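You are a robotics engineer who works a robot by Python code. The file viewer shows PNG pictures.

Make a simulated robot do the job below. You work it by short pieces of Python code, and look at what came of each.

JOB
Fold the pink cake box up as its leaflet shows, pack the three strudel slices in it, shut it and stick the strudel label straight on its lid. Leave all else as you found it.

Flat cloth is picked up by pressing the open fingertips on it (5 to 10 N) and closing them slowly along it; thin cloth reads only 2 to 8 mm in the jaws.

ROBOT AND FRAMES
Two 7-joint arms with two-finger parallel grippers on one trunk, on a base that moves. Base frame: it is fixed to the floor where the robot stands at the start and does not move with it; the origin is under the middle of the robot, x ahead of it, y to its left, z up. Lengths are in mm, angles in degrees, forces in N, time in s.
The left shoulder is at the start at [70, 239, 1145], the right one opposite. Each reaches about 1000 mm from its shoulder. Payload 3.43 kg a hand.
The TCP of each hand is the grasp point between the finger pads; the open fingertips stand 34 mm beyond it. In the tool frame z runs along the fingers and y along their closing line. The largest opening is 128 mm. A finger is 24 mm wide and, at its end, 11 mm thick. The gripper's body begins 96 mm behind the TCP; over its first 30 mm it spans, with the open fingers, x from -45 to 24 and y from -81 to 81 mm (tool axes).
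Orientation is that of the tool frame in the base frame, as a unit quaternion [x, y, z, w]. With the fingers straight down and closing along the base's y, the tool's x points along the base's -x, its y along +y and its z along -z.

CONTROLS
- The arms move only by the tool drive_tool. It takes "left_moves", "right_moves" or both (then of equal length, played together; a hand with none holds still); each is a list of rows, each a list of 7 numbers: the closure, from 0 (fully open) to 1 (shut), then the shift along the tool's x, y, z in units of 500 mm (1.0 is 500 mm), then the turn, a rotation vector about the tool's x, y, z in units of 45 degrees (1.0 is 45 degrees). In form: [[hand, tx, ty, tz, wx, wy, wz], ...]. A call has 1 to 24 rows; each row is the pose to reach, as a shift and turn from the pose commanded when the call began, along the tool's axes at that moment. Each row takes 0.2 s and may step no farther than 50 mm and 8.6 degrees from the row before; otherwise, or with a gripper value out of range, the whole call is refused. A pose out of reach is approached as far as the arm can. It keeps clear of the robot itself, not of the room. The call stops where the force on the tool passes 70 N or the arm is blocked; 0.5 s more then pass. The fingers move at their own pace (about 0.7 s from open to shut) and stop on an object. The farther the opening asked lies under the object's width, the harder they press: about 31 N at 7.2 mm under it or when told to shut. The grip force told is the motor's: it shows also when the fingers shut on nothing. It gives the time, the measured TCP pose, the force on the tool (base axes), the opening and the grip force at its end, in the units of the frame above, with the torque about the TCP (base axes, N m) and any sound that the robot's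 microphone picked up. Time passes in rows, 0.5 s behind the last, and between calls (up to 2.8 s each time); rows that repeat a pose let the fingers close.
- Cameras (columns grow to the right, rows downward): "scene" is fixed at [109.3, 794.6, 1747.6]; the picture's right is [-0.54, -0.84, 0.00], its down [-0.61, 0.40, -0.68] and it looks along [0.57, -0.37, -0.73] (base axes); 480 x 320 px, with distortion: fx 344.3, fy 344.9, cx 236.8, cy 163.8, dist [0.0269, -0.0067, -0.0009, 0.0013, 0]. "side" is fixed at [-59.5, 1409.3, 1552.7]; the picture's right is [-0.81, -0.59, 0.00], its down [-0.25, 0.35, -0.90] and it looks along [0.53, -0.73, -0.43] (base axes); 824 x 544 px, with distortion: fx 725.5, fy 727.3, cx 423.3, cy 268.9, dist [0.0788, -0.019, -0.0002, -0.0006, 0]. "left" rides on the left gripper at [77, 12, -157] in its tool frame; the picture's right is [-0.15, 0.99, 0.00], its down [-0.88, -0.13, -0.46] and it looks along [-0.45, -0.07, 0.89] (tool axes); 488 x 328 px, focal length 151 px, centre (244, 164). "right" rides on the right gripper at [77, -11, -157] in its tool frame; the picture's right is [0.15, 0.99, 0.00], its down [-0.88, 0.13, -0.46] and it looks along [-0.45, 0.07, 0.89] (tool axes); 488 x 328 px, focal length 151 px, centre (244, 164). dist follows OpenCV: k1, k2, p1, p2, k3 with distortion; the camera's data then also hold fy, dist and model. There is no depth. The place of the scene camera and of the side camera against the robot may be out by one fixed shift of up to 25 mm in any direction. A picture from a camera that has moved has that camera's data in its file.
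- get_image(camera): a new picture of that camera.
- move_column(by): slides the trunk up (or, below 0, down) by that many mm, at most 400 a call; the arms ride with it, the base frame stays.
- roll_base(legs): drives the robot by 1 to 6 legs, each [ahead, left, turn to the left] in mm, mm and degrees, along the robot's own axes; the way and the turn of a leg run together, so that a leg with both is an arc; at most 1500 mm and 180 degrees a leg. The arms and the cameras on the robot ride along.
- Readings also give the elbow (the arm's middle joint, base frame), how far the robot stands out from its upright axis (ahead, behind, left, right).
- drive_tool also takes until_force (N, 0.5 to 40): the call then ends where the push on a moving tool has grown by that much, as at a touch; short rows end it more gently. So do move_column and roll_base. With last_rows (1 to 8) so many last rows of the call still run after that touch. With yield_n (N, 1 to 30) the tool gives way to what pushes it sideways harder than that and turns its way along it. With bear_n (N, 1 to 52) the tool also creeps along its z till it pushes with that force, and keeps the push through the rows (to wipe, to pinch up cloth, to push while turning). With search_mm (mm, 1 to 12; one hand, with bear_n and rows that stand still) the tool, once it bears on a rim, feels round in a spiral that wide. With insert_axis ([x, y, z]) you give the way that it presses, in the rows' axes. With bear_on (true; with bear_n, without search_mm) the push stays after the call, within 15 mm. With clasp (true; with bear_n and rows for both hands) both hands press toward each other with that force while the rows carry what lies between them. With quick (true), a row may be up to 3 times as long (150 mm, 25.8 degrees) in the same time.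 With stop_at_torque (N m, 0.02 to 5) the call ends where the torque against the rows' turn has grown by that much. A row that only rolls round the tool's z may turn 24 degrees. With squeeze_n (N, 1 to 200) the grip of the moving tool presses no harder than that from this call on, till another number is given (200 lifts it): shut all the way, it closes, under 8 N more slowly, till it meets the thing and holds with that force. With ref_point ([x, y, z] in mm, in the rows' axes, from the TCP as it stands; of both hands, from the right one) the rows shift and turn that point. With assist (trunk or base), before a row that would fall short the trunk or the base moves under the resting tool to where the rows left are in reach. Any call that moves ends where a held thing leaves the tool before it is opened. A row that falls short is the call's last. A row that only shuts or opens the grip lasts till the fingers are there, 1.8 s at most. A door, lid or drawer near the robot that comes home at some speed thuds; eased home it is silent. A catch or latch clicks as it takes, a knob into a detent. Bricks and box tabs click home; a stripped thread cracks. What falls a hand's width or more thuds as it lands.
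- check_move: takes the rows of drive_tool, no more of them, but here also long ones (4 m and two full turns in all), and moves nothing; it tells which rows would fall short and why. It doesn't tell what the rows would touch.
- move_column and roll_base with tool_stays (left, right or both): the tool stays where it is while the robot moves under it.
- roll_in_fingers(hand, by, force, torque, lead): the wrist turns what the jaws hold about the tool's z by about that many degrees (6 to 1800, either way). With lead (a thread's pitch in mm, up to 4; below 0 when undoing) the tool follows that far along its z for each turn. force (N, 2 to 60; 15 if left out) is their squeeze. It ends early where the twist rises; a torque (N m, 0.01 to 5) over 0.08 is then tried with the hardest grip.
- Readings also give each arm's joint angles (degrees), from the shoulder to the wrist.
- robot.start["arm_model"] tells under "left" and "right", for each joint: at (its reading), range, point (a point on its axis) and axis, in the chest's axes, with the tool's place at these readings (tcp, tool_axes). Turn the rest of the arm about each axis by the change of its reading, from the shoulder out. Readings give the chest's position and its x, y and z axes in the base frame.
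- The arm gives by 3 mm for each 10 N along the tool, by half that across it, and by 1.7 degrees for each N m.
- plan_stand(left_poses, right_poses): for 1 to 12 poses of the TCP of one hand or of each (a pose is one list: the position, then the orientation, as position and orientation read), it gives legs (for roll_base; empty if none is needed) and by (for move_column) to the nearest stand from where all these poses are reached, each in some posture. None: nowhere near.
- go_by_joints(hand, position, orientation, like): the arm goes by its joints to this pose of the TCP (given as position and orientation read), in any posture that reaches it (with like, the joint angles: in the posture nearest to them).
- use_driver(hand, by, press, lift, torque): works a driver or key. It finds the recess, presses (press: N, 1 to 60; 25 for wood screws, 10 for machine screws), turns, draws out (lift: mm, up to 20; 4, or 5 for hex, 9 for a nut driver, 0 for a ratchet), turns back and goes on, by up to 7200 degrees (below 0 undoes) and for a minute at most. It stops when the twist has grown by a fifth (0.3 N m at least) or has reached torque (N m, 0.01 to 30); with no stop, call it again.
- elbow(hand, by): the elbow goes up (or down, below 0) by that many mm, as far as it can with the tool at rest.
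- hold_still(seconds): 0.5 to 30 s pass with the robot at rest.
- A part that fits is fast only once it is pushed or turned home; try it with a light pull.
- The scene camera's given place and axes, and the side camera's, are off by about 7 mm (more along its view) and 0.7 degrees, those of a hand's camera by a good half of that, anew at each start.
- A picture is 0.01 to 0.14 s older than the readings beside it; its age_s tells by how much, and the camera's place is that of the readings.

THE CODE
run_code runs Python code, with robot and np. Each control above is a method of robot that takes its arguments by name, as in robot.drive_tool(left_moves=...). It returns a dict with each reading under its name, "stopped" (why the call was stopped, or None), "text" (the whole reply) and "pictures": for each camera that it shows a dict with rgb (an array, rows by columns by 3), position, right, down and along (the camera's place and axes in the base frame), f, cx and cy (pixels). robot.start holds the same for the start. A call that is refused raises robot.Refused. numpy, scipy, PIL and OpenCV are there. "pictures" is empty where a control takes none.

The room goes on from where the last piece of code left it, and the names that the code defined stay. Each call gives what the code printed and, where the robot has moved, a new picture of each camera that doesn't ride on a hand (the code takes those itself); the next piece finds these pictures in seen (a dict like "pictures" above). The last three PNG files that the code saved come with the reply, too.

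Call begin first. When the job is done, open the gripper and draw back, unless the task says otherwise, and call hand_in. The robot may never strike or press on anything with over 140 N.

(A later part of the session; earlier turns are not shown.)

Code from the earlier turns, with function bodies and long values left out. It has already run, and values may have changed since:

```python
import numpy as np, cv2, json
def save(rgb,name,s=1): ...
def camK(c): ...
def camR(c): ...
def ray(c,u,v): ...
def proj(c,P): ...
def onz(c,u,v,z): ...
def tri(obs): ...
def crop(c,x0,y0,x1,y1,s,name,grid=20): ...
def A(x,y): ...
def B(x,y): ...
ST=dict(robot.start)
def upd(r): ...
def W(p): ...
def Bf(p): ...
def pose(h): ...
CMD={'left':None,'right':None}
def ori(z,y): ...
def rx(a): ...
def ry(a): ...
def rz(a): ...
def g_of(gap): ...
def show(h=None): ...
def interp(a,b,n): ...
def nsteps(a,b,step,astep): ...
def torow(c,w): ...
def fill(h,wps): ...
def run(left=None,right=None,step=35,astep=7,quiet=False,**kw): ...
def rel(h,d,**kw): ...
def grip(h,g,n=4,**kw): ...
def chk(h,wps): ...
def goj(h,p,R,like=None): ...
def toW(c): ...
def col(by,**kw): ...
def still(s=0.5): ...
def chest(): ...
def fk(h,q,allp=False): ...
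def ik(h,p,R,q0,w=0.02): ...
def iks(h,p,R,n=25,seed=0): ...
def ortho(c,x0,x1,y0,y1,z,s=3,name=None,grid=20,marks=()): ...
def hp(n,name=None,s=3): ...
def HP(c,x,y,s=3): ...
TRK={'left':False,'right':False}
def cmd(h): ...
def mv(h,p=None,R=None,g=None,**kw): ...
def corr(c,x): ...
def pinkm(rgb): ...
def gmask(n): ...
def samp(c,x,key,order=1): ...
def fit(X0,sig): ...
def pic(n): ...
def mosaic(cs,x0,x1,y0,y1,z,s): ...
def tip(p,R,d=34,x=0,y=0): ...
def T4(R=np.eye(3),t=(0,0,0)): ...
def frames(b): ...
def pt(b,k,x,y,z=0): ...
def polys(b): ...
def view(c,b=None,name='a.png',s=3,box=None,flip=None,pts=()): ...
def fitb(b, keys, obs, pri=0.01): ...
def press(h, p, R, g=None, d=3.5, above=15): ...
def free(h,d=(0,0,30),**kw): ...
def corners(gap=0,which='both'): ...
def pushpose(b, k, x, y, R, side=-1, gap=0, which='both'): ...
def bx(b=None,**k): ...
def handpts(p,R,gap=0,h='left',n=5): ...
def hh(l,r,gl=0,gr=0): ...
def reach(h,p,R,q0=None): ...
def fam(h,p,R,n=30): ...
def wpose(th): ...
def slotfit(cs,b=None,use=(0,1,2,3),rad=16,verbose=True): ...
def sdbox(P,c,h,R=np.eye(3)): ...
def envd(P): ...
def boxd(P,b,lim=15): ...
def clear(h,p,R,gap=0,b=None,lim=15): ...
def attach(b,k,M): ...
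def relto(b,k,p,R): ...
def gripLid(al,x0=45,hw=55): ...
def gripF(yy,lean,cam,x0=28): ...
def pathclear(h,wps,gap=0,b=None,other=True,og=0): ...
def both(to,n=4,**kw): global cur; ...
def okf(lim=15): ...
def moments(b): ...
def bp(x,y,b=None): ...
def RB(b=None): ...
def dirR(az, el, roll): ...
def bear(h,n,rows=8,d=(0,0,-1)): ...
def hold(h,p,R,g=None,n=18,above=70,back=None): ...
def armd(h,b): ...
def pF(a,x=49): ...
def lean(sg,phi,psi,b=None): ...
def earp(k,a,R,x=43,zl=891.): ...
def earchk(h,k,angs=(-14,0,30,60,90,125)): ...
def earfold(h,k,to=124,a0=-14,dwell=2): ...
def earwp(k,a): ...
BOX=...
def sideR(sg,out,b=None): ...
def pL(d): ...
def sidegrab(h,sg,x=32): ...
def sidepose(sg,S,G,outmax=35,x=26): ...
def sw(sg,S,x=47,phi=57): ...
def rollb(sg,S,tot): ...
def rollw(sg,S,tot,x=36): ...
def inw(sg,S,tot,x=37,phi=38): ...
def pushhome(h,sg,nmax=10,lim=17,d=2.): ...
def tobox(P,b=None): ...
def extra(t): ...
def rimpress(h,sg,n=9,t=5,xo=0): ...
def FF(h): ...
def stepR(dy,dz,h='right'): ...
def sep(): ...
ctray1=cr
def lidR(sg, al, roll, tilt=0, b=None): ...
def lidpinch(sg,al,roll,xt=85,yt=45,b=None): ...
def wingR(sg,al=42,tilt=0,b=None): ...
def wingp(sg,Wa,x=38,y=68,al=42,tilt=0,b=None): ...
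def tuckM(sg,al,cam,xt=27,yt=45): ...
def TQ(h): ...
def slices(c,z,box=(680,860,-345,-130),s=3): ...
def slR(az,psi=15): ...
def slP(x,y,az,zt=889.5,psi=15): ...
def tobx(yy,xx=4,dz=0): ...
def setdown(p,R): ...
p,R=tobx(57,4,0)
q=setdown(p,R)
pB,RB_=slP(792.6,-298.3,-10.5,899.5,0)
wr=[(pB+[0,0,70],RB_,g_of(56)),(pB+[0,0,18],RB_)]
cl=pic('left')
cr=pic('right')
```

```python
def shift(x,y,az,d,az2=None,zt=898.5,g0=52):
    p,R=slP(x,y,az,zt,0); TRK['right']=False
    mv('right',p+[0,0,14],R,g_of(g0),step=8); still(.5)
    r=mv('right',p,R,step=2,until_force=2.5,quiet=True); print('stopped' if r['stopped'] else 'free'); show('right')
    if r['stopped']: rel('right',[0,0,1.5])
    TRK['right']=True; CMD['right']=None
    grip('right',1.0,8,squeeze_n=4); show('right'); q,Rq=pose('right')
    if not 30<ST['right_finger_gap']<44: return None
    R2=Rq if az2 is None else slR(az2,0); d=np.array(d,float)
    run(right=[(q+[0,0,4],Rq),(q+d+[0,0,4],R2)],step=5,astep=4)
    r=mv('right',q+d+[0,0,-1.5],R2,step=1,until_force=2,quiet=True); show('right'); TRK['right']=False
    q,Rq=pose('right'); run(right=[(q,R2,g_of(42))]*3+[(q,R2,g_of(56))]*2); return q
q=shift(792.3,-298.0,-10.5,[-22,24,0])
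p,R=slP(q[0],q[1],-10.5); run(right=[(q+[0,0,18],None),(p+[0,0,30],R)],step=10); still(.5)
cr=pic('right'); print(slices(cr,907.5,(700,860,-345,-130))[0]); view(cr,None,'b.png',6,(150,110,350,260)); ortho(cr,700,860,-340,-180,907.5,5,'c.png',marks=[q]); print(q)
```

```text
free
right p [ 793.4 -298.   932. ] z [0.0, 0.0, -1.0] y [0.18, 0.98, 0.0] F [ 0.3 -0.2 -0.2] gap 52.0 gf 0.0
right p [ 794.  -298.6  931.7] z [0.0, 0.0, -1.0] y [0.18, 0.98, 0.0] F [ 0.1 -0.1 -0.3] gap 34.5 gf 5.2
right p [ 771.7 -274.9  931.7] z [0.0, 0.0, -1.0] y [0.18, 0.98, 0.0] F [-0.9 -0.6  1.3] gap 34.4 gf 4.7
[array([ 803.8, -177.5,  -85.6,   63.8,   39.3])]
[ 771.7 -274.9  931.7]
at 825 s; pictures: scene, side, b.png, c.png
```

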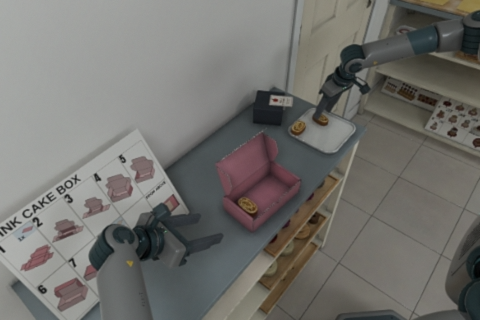

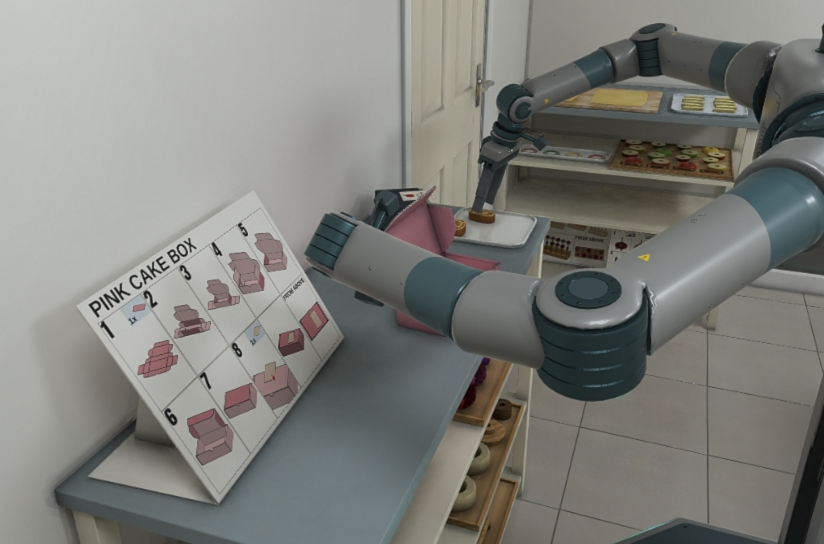

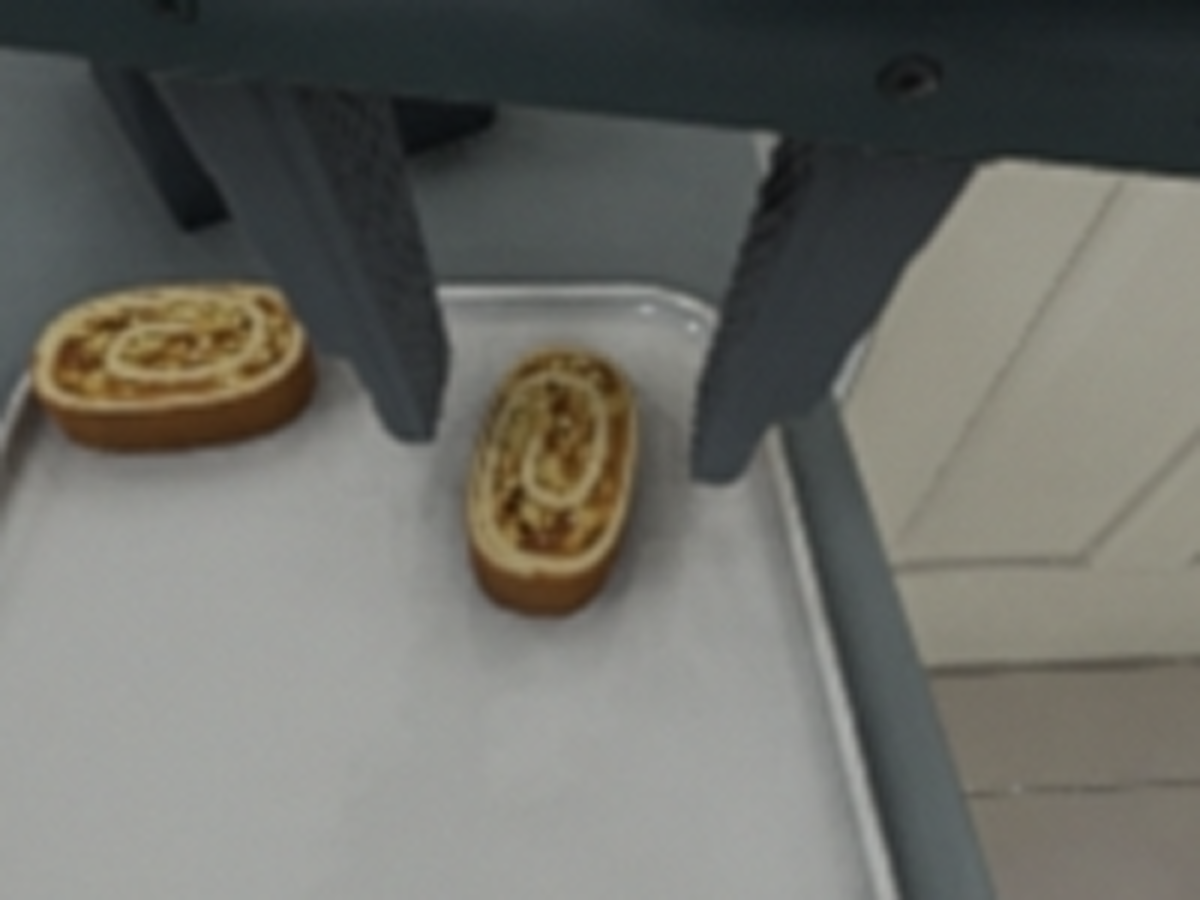

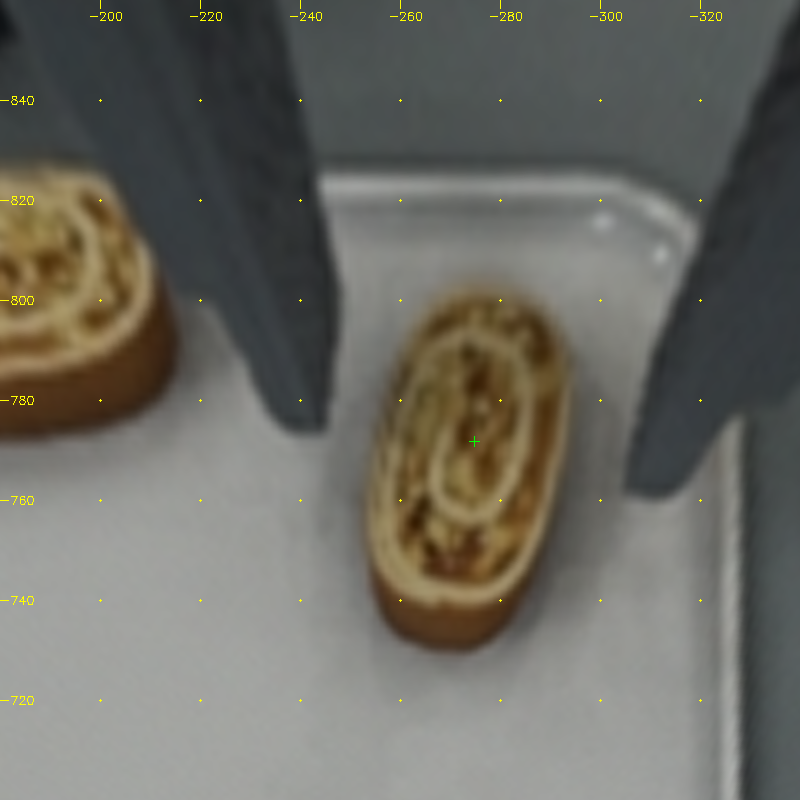

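```python
c0=cr
def width(c,x,y,az,z=907.5,name=None):
    s=6; u,v=np.meshgrid(np.arange(-45,45,1/s),np.arange(-35,35,1/s),indexing='ij')
    P=np.stack([-u,-v,0*u],-1).reshape(-1,3)@rz(az).T+[x,y,z]; uv=proj(c,P).astype(np.float32)
    im=cv2.remap(np.ascontiguousarray(c['rgb']),uv[:,0].reshape(u.shape),uv[:,1].reshape(u.shape),cv2.INTER_CUBIC)
    for k in range(-30,31,10): cv2.line(im,(int((35+k)*s),0),(int((35+k)*s),90*s),(0,255,0) if abs(k)==20 else (90,90,255),1) if abs(k) in(20,) else None
    for k in (-32.5,32.5): cv2.line(im,(0,int((45+k)*s)),(70*s,int((45+k)*s)),(0,255,0),1)
    return im
still(6); cr=pic('right')
save(np.hstack([width(ctray1,792,-297.7,-11.5),width(c0,771.5,-273.7,-11),width(cr,771.5,-273.7,-11)]),'a.png')
```

```text
at 831 s; pictures: scene, side, a.png
```

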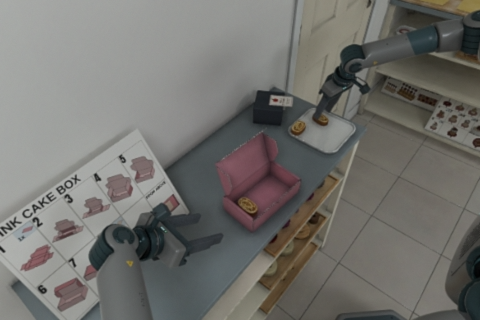

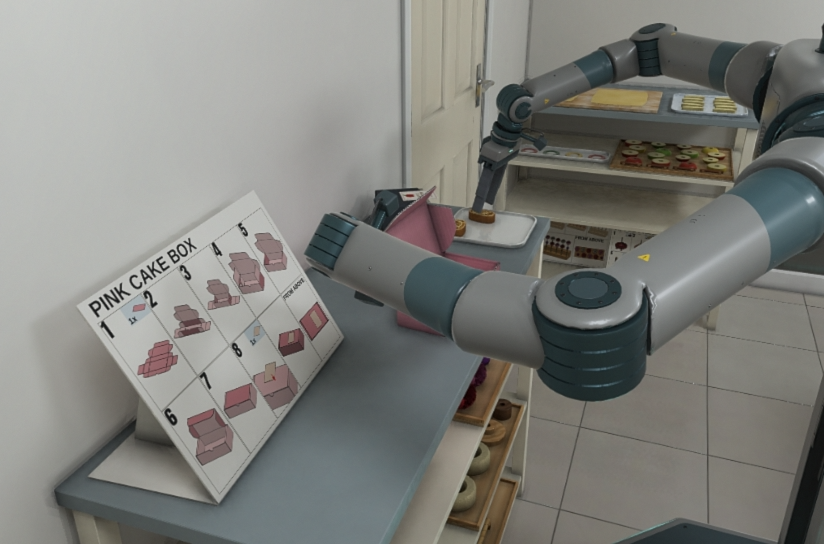

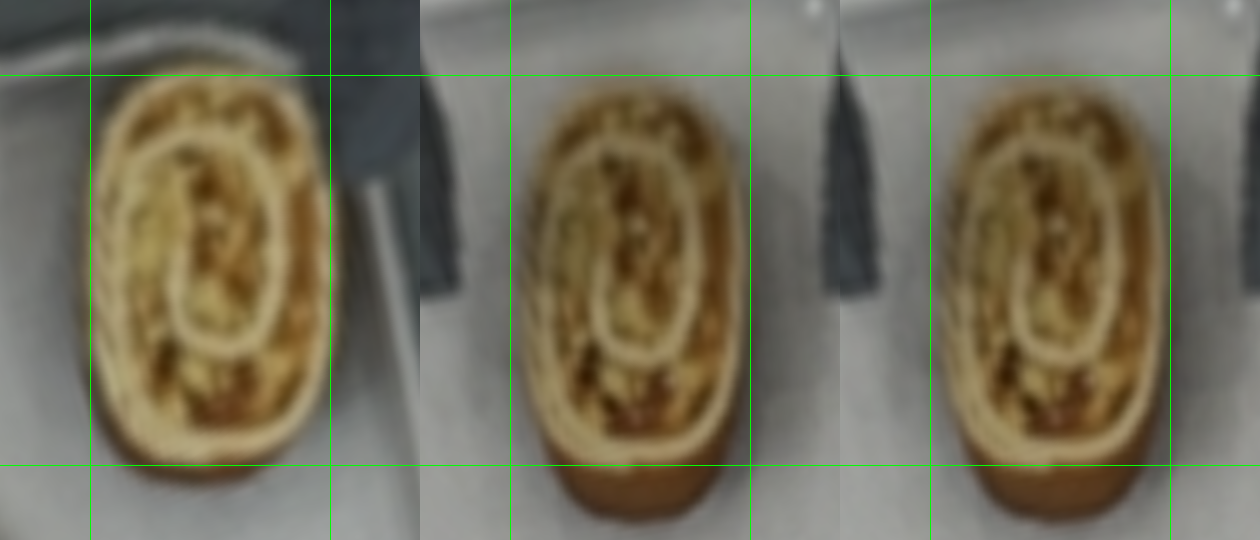

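```python
p,R=slP(771.3,-273.6,-11,889.0); TRK['right']=False
mv('right',p+[0,0,12],R,g_of(50),step=8); r=mv('right',p,R,step=3,until_force=3); still(.5); TRK['right']=True; show('right')
grip('right',g_of(41),3,squeeze_n=1.5); show('right')
r=grip('right',g_of(34.5),8,squeeze_n=1.5); show('right'); print(extra(r['text']))
for i in range(3): still(.5); print(ST['right_finger_gap'],ST['right_grasp_force'])
cr=pic('right'); view(cr,None,'a.png',6,(170,110,330,250))
```

```text
right p [ 765.2 -273.   921.5] z [0.26, -0.05, -0.96] y [0.18, 0.98, -0.0] F [0.1 0.5 0. ] gap 51.8 gf 0.0
right p [ 765.1 -272.6  920.2] z [0.26, -0.05, -0.96] y [0.18, 0.98, -0.0] F [-1.4  0.1  0.3] gap 41.2 gf 1.0
right p [ 764.8 -272.   920.2] z [0.26, -0.05, -0.97] y [0.18, 0.98, -0.0] F [-0.7 -0.1  0.4] gap 35.6 gf 3.3
[]
35.7 3.0
35.7 2.9
35.7 3.6
at 841 s; pictures: scene, side, a.png
```

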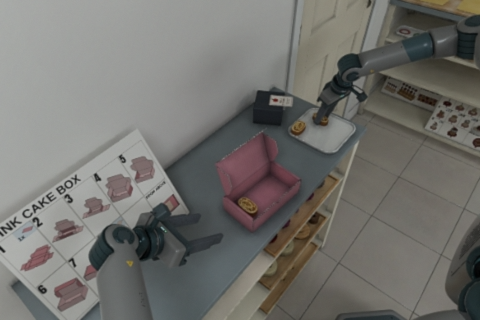

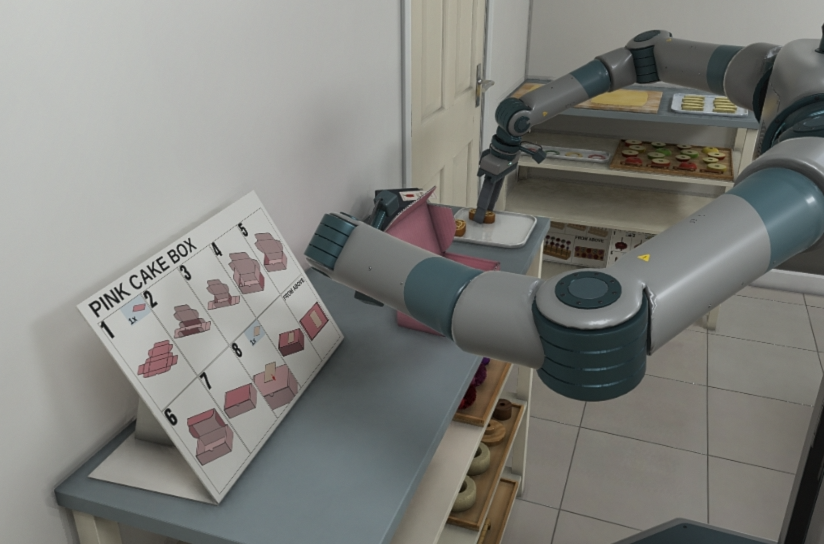

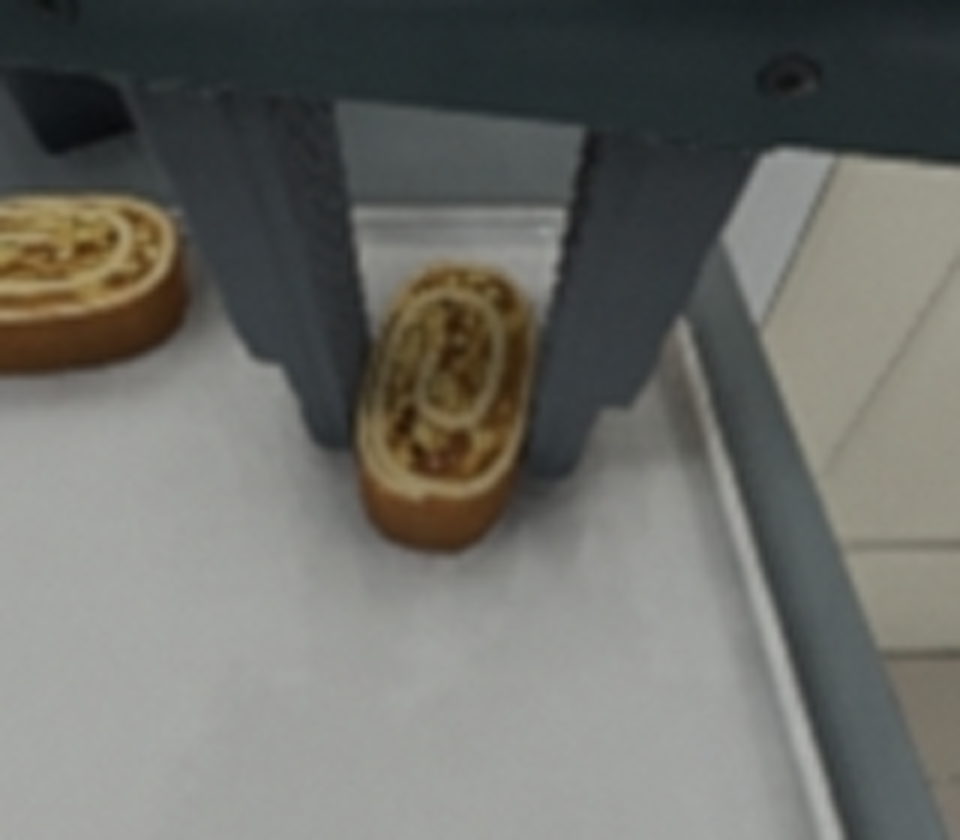

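```python
z0=pose('right')[0][2]
rel('right',[0,0,15],step=4); still(1); g1=ST['right_finger_gap']; cr0=pic('right'); print(z0,g1,ST['right_grasp_force'])
a=view(cr,None,None,4,(190,130,300,230)); b_=view(cr0,None,None,4,(190,130,300,230)); save(np.hstack([a,b_]),'a.png'); view(pic('side'),None,'b.png',7,(420,150,560,260))
```

```text
920.2 35.7 3.5
at 843 s; pictures: scene, side, a.png, b.png
```

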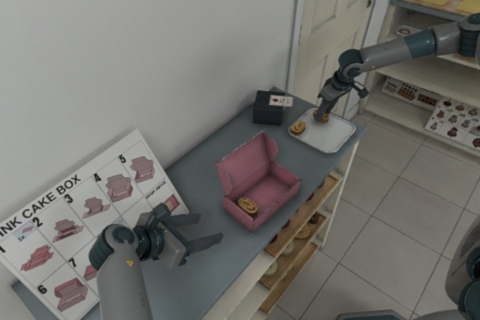

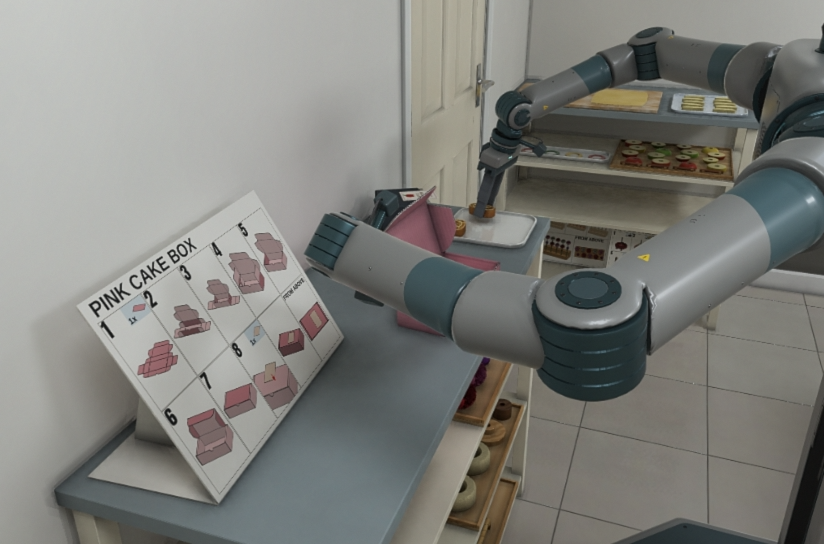

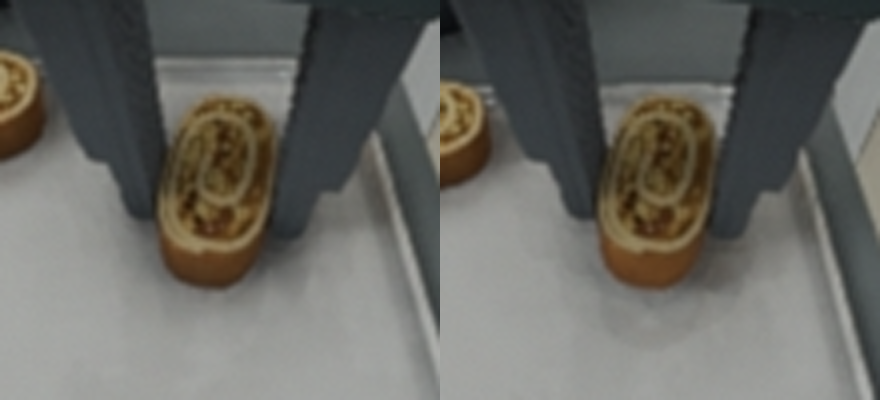

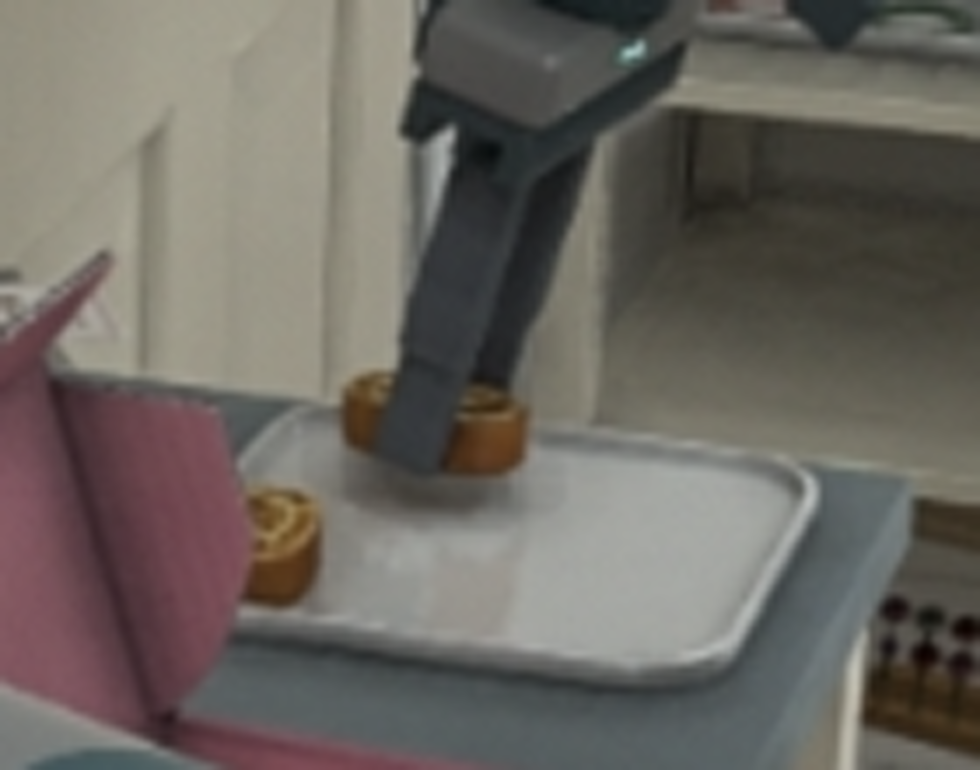

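```python
def place(yy,zrel,gopen=45):
    p,R=cmd('right'); TRK['right']=True
    wr=[(p+[0,0,45],R),tobx(-200,-18,85),tobx(yy,-18,85),tobx(yy,0,55),tobx(yy,4,12)]
    pathclear('right',wr,38,BOX,og=70); r=run(right=wr[:4],step=20,astep=4)
    if r['stopped']: return None
    r=run(right=wr[4:],step=8); still(.5); show('right'); cr=pic('right'); view(cr,BOX,'a.png',5,(120,110,370,260))
    p,R=tobx(yy,4,0); p[2]=zrel
    r=mv('right',p+[0,0,3],R,step=3); r=mv('right',p,R,step=1,until_force=2,quiet=True); still(.5); print('down',round(pose('right')[0][2],1),FF('right'),bool(r['stopped']))
    q,Rq=cmd('right'); run(right=[(q,R,g_of(gopen))]*5); show('right')
    run(right=[(q+[0,0,28],R)],step=6); run(right=[tobx(yy,-5,70)]); return q
q=place(0,919.2); still(.5)
cl=pic('left');cr=pic('right'); view(cr,None,'b.png',5,(120,110,370,260))
c1=bp(4,57);c2=bp(4,0); save(np.hstack([width(cr,*c1,BOX['yaw']),width(cr,*c2,BOX['yaw'])]),'c.png')
```

```text
env {'table': 18, 'tray': 5} box {'base': 15.9} hands 153
right p [709.3 169.  933.2] z [0.26, -0.02, -0.96] y [0.07, 1.0, -0.0] F [ 0.6  1.  -0.3] gap 35.7 gf 3.3
down 919.4 [-0.3  0.6  0. ] True
right p [709.8 169.4 919.6] z [0.26, -0.02, -0.97] y [0.08, 1.0, 0.0] F [-0.3  0.4  1. ] gap 44.6 gf 0.1
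at 861 s; pictures: scene, side, a.png, b.png, c.png
```

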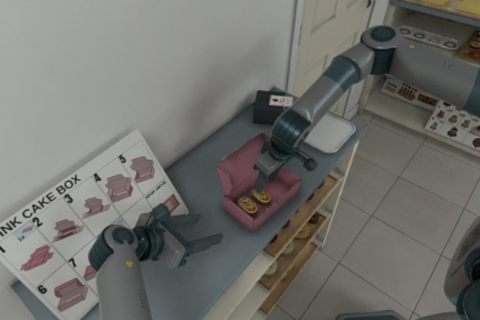

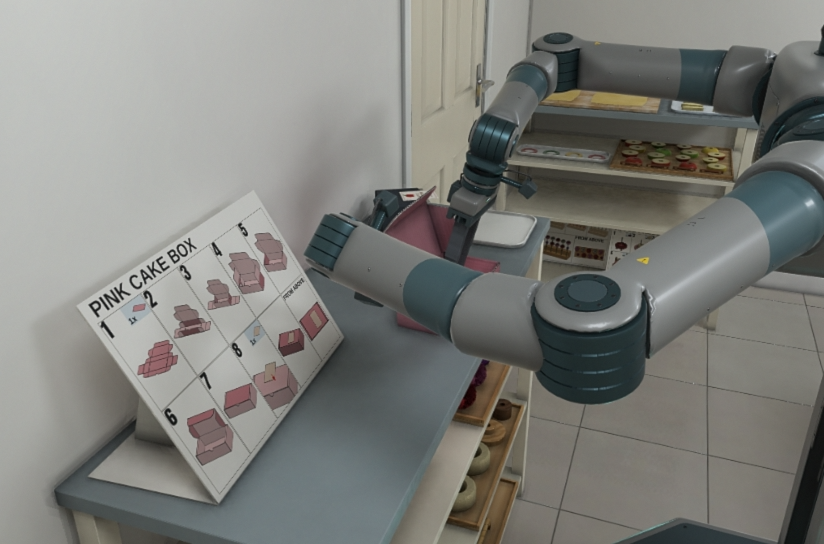

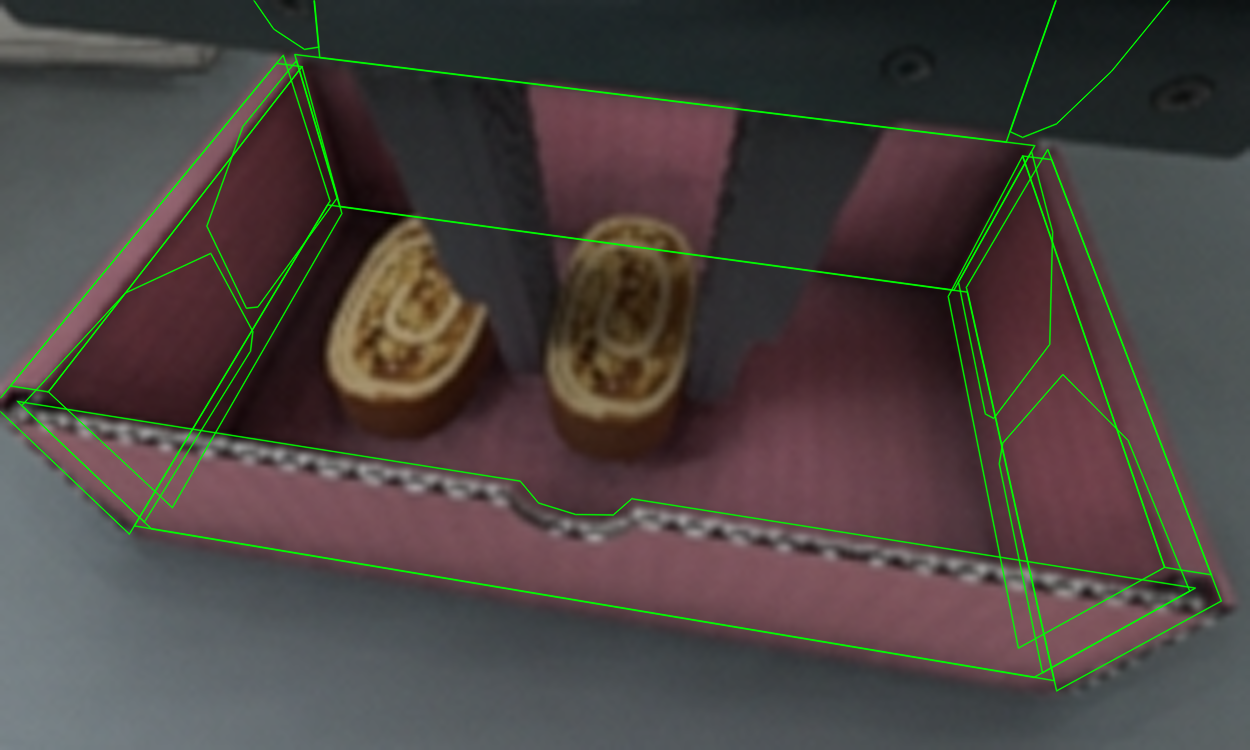

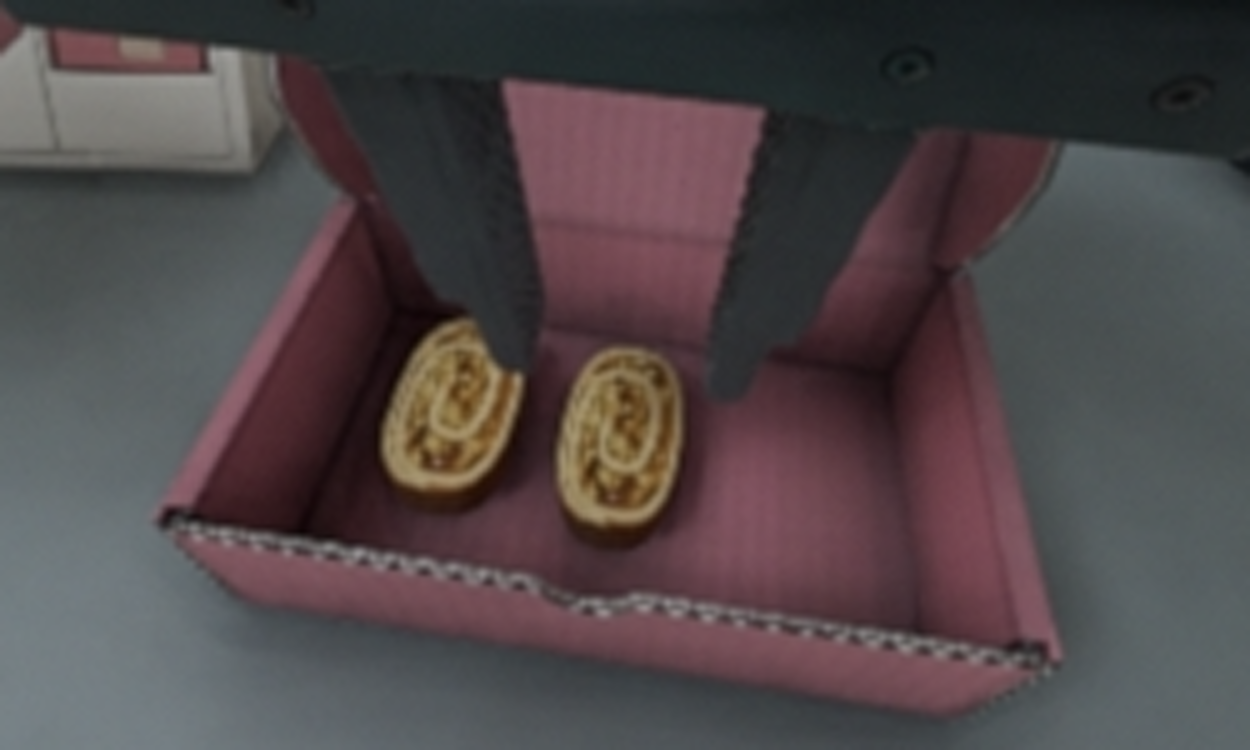

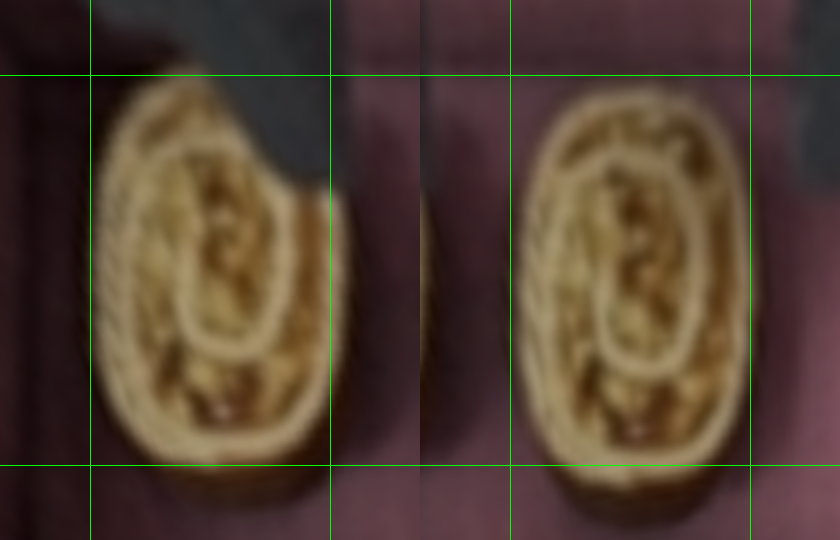

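```python
TRK['right']=False
az=-84.8; pA,RA=slP(805.5,-177.6,az,898.8,0)
wr=[tobx(-60,-18,95),tobx(-200,-18,100),(np.array([770,-150,1030.]),slR(-50,0),g_of(56)),(pA+[-10,0,70],RA),(pA+[0,0,18],RA)]
pathclear('right',wr,56,BOX); chk('right',wr); run(right=wr[:4]); run(right=wr[4:],step=12); still(.5); show('right')
cr=pic('right'); view(cr,None,'a.png'); ortho(cr,740,880,-250,-110,907.5,5,'b.png',marks=[pose('right')[0]]);
```

```text
env {'disp': 8, 'tray': 6, 'table': 37} box {} hands 171
every row is in reach
right p [ 805.7 -177.2  950.1] z [-0.0, 0.0, -1.0] y [1.0, 0.08, -0.0] F [-0.  -0.4  0.3] gap 55.8 gf 0.1
at 867 s; pictures: scene, side, a.png, b.png
```

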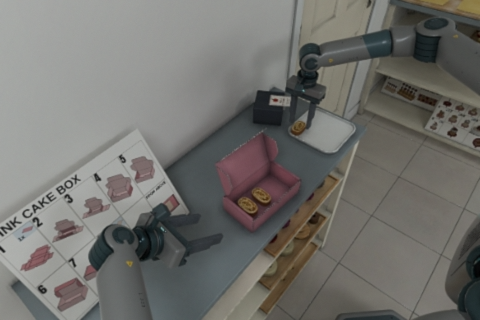

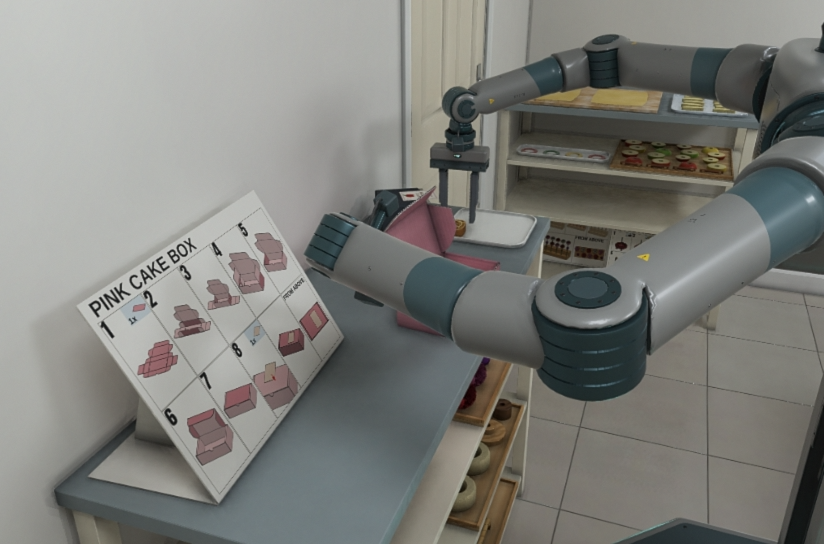

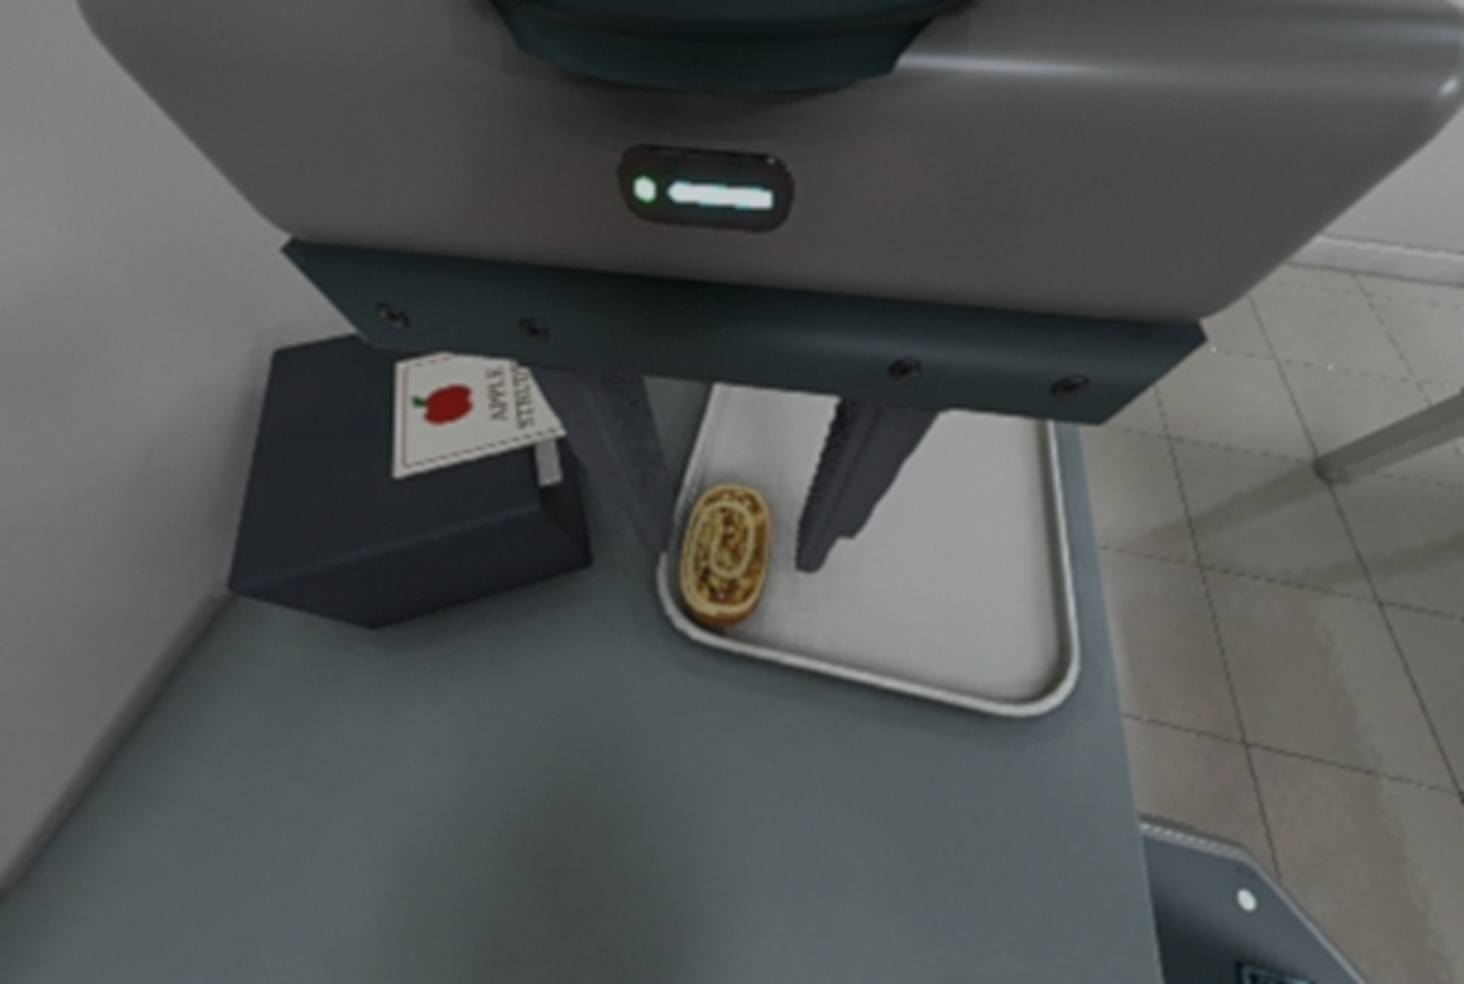

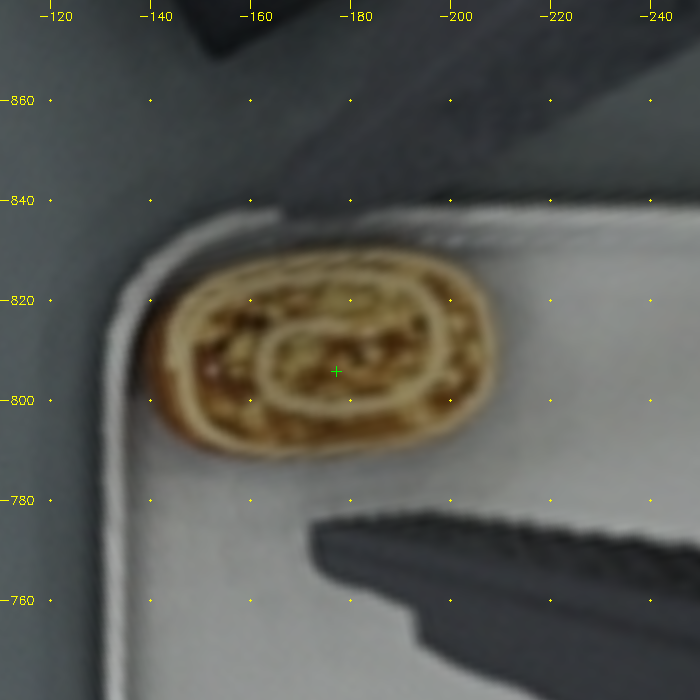

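```python
pA,RA=slP(807.3,-176.5,az,898.8,0)
r=mv('right',pA+[0,0,13],RA,step=5); r=mv('right',pA,RA,step=2,until_force=2.5); show('right')
TRK['right']=True; CMD['right']=None; q=pose('right')[0]; d=-RA[:,1]
r=mv('right',q+d*12+[0,0,0],RA,step=2,quiet=True); print(FF('right'))
r=mv('right',q+d*38+[0,0,-3],RA,step=2.5,quiet=True); print(FF('right'))
q2=q+d*30; TRK['right']=False
r=run(right=[(q2+[0,0,-3],RA),(q2+[0,0,20],RA)],step=6); still(.5); show('right')
cr=pic('right'); ortho(cr,720,860,-250,-110,907.5,5,'b.png',marks=[pose('right')[0]]);
```

```text
right p [ 807.  -176.2  932.9] z [0.0, -0.0, -1.0] y [1.0, 0.1, 0.0] F [0.8 0.2 0.2] gap 55.8 gf 0.1
[ 0.  -0.9 -0.3]
[-0.6  0.9  0.2]
right p [ 775.1 -179.8  952.1] z [0.0, -0.01, -1.0] y [1.0, 0.09, 0.0] F [-0.3  0.3  0.4] gap 55.8 gf 0.0
at 876 s; pictures: scene, side, b.png
```

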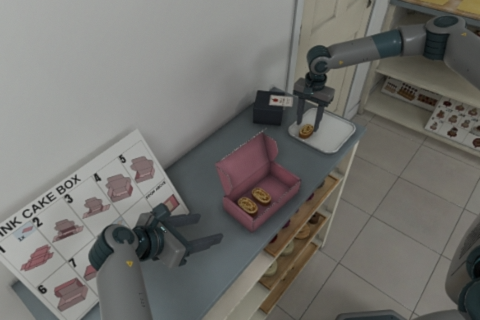

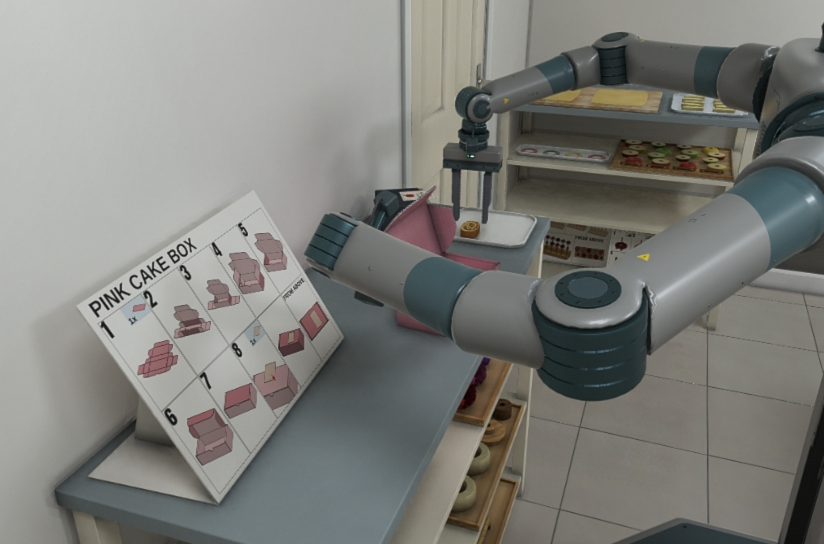

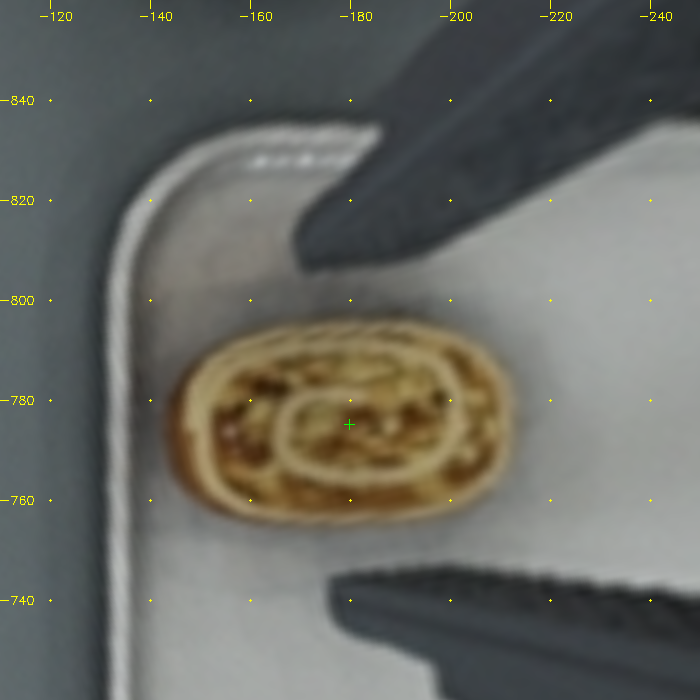

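```python
p,R=slP(775.8,-180.3,-88.5,889.0); TRK['right']=False
wr=[(p+[0,0,32],R),(p+[0,0,12],R)]; chk('right',wr); run(right=wr,step=8); r=mv('right',p,R,step=3,until_force=3); still(.5); TRK['right']=True; show('right')
grip('right',g_of(44),4,squeeze_n=1.5); show('right')
r=grip('right',g_of(36.3),8,squeeze_n=1.5); show('right')
for i in range(2): still(.5); print(ST['right_finger_gap'],ST['right_grasp_force'])
cr=pic('right'); z0=pose('right')[0][2]
rel('right',[0,0,12],step=3); still(1); g1=ST['right_finger_gap']; cr0=pic('right'); print(z0,g1,ST['right_grasp_force'])
a=view(cr,None,None,5,(190,130,300,230)); b_=view(cr0,None,None,5,(190,130,300,230)); save(np.hstack([a,b_]),'a.png'); view(pic('side'),None,'b.png',7,(420,150,560,260))
```

```text
every row is in reach
right p [ 774.4 -175.7  922.4] z [0.01, -0.26, -0.97] y [1.0, 0.02, 0.0] F [-0.2  0.2 -0.4] gap 55.8 gf 0.0
right p [ 775.4 -175.   921.6] z [0.01, -0.26, -0.97] y [1.0, 0.03, -0.0] F [ 0.9 -0.4 -0.5] gap 44.3 gf 0.1
>> stopped in row 8 (right hand): the held thing left the tool; the commanded pose is now the measured one
STOPPED stopped in row 8 (right hand): the held thing left the tool; the commanded pose is now the measured one
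right p [ 774.6 -175.2  921.6] z [0.01, -0.26, -0.97] y [1.0, 0.03, 0.0] F [-0.5 -0.5  0.3] gap 36.7 gf 2.0
36.7 2.6
36.7 2.6
921.6 36.7 2.3
at 887 s; pictures: scene, side, a.png, b.png
```

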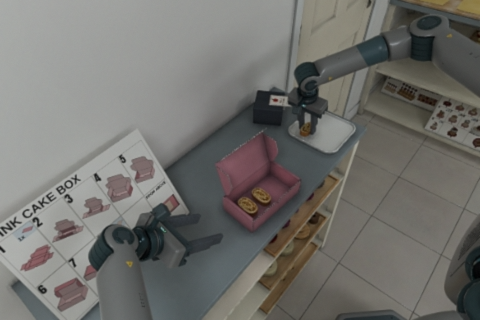

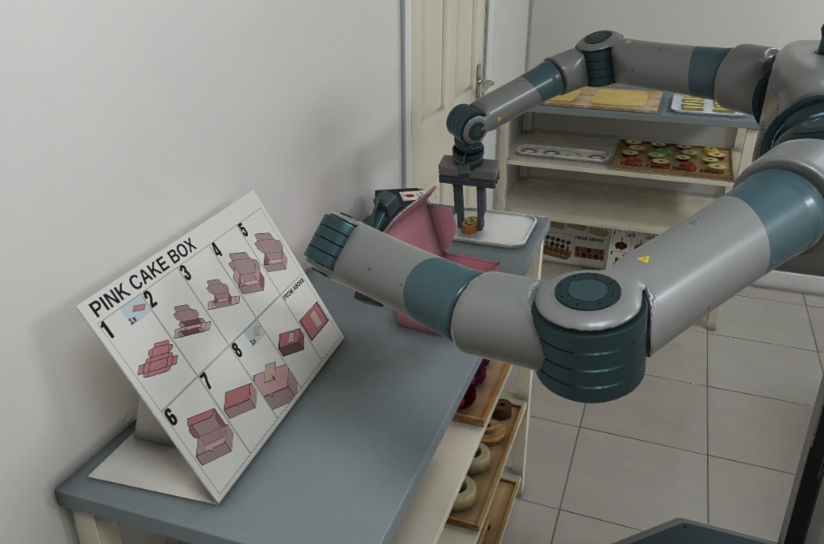

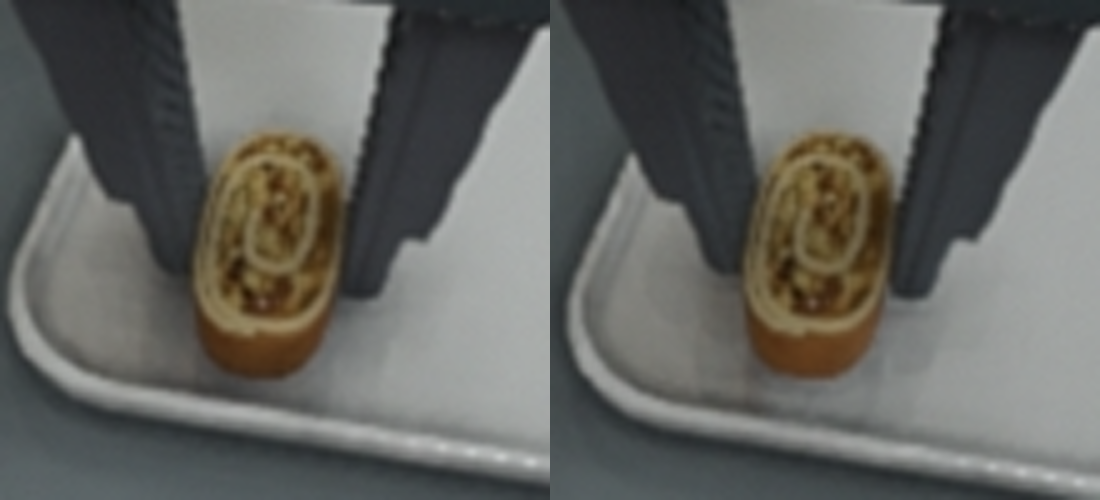

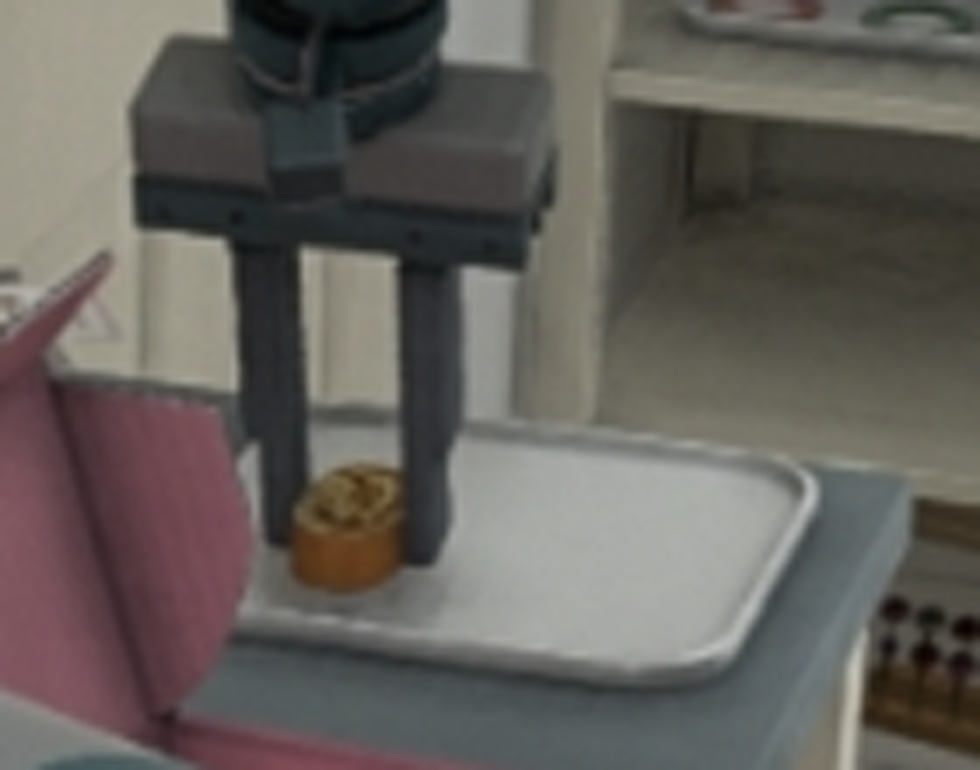

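```python
still(3); cr1=pic('right')
def patch(c): return c['rgb'][::-1,::-1][152:208,226:262].astype(np.float32).mean(2)
print('shift px',cv2.phaseCorrelate(patch(cr0),patch(cr1)),cv2.phaseCorrelate(patch(cr),patch(cr1)))
sh=np.hypot(*cv2.phaseCorrelate(patch(cr0),patch(cr1))[0])
if sh<0.6:
    q=place(-57,920.6,45.5); still(.5)
    cl=pic('left');cr=pic('right'); view(cr,None,'b.png',5,(70,110,320,260))
```

```text
shift px ((0.002318259662697386, 0.018632867821462895), 1.0066364576419196) ((-0.006798187691895663, -0.2028625921616083), 0.9044513845333346)
env {'table': 18, 'tray': 2} box {'RR': 8.8, 'IR': 8.8, 'FR': 13.5, 'BR': 16.1, 'SR': 16.5, 'base': 15.9} hands 209
right p [706.8 112.7 934.9] z [0.26, -0.02, -0.97] y [0.08, 1.0, 0.0] F [-0.1  0.  -0.8] gap 36.7 gf 2.4
down 922.4 [ 0.1 -0.3  0. ] False
right p [708.3 114.1 922.4] z [0.26, -0.02, -0.97] y [0.09, 1.0, -0.0] F [-1.2  0.5  0.4] gap 45.7 gf 0.1
at 907 s; pictures: scene, side, a.png, b.png
```

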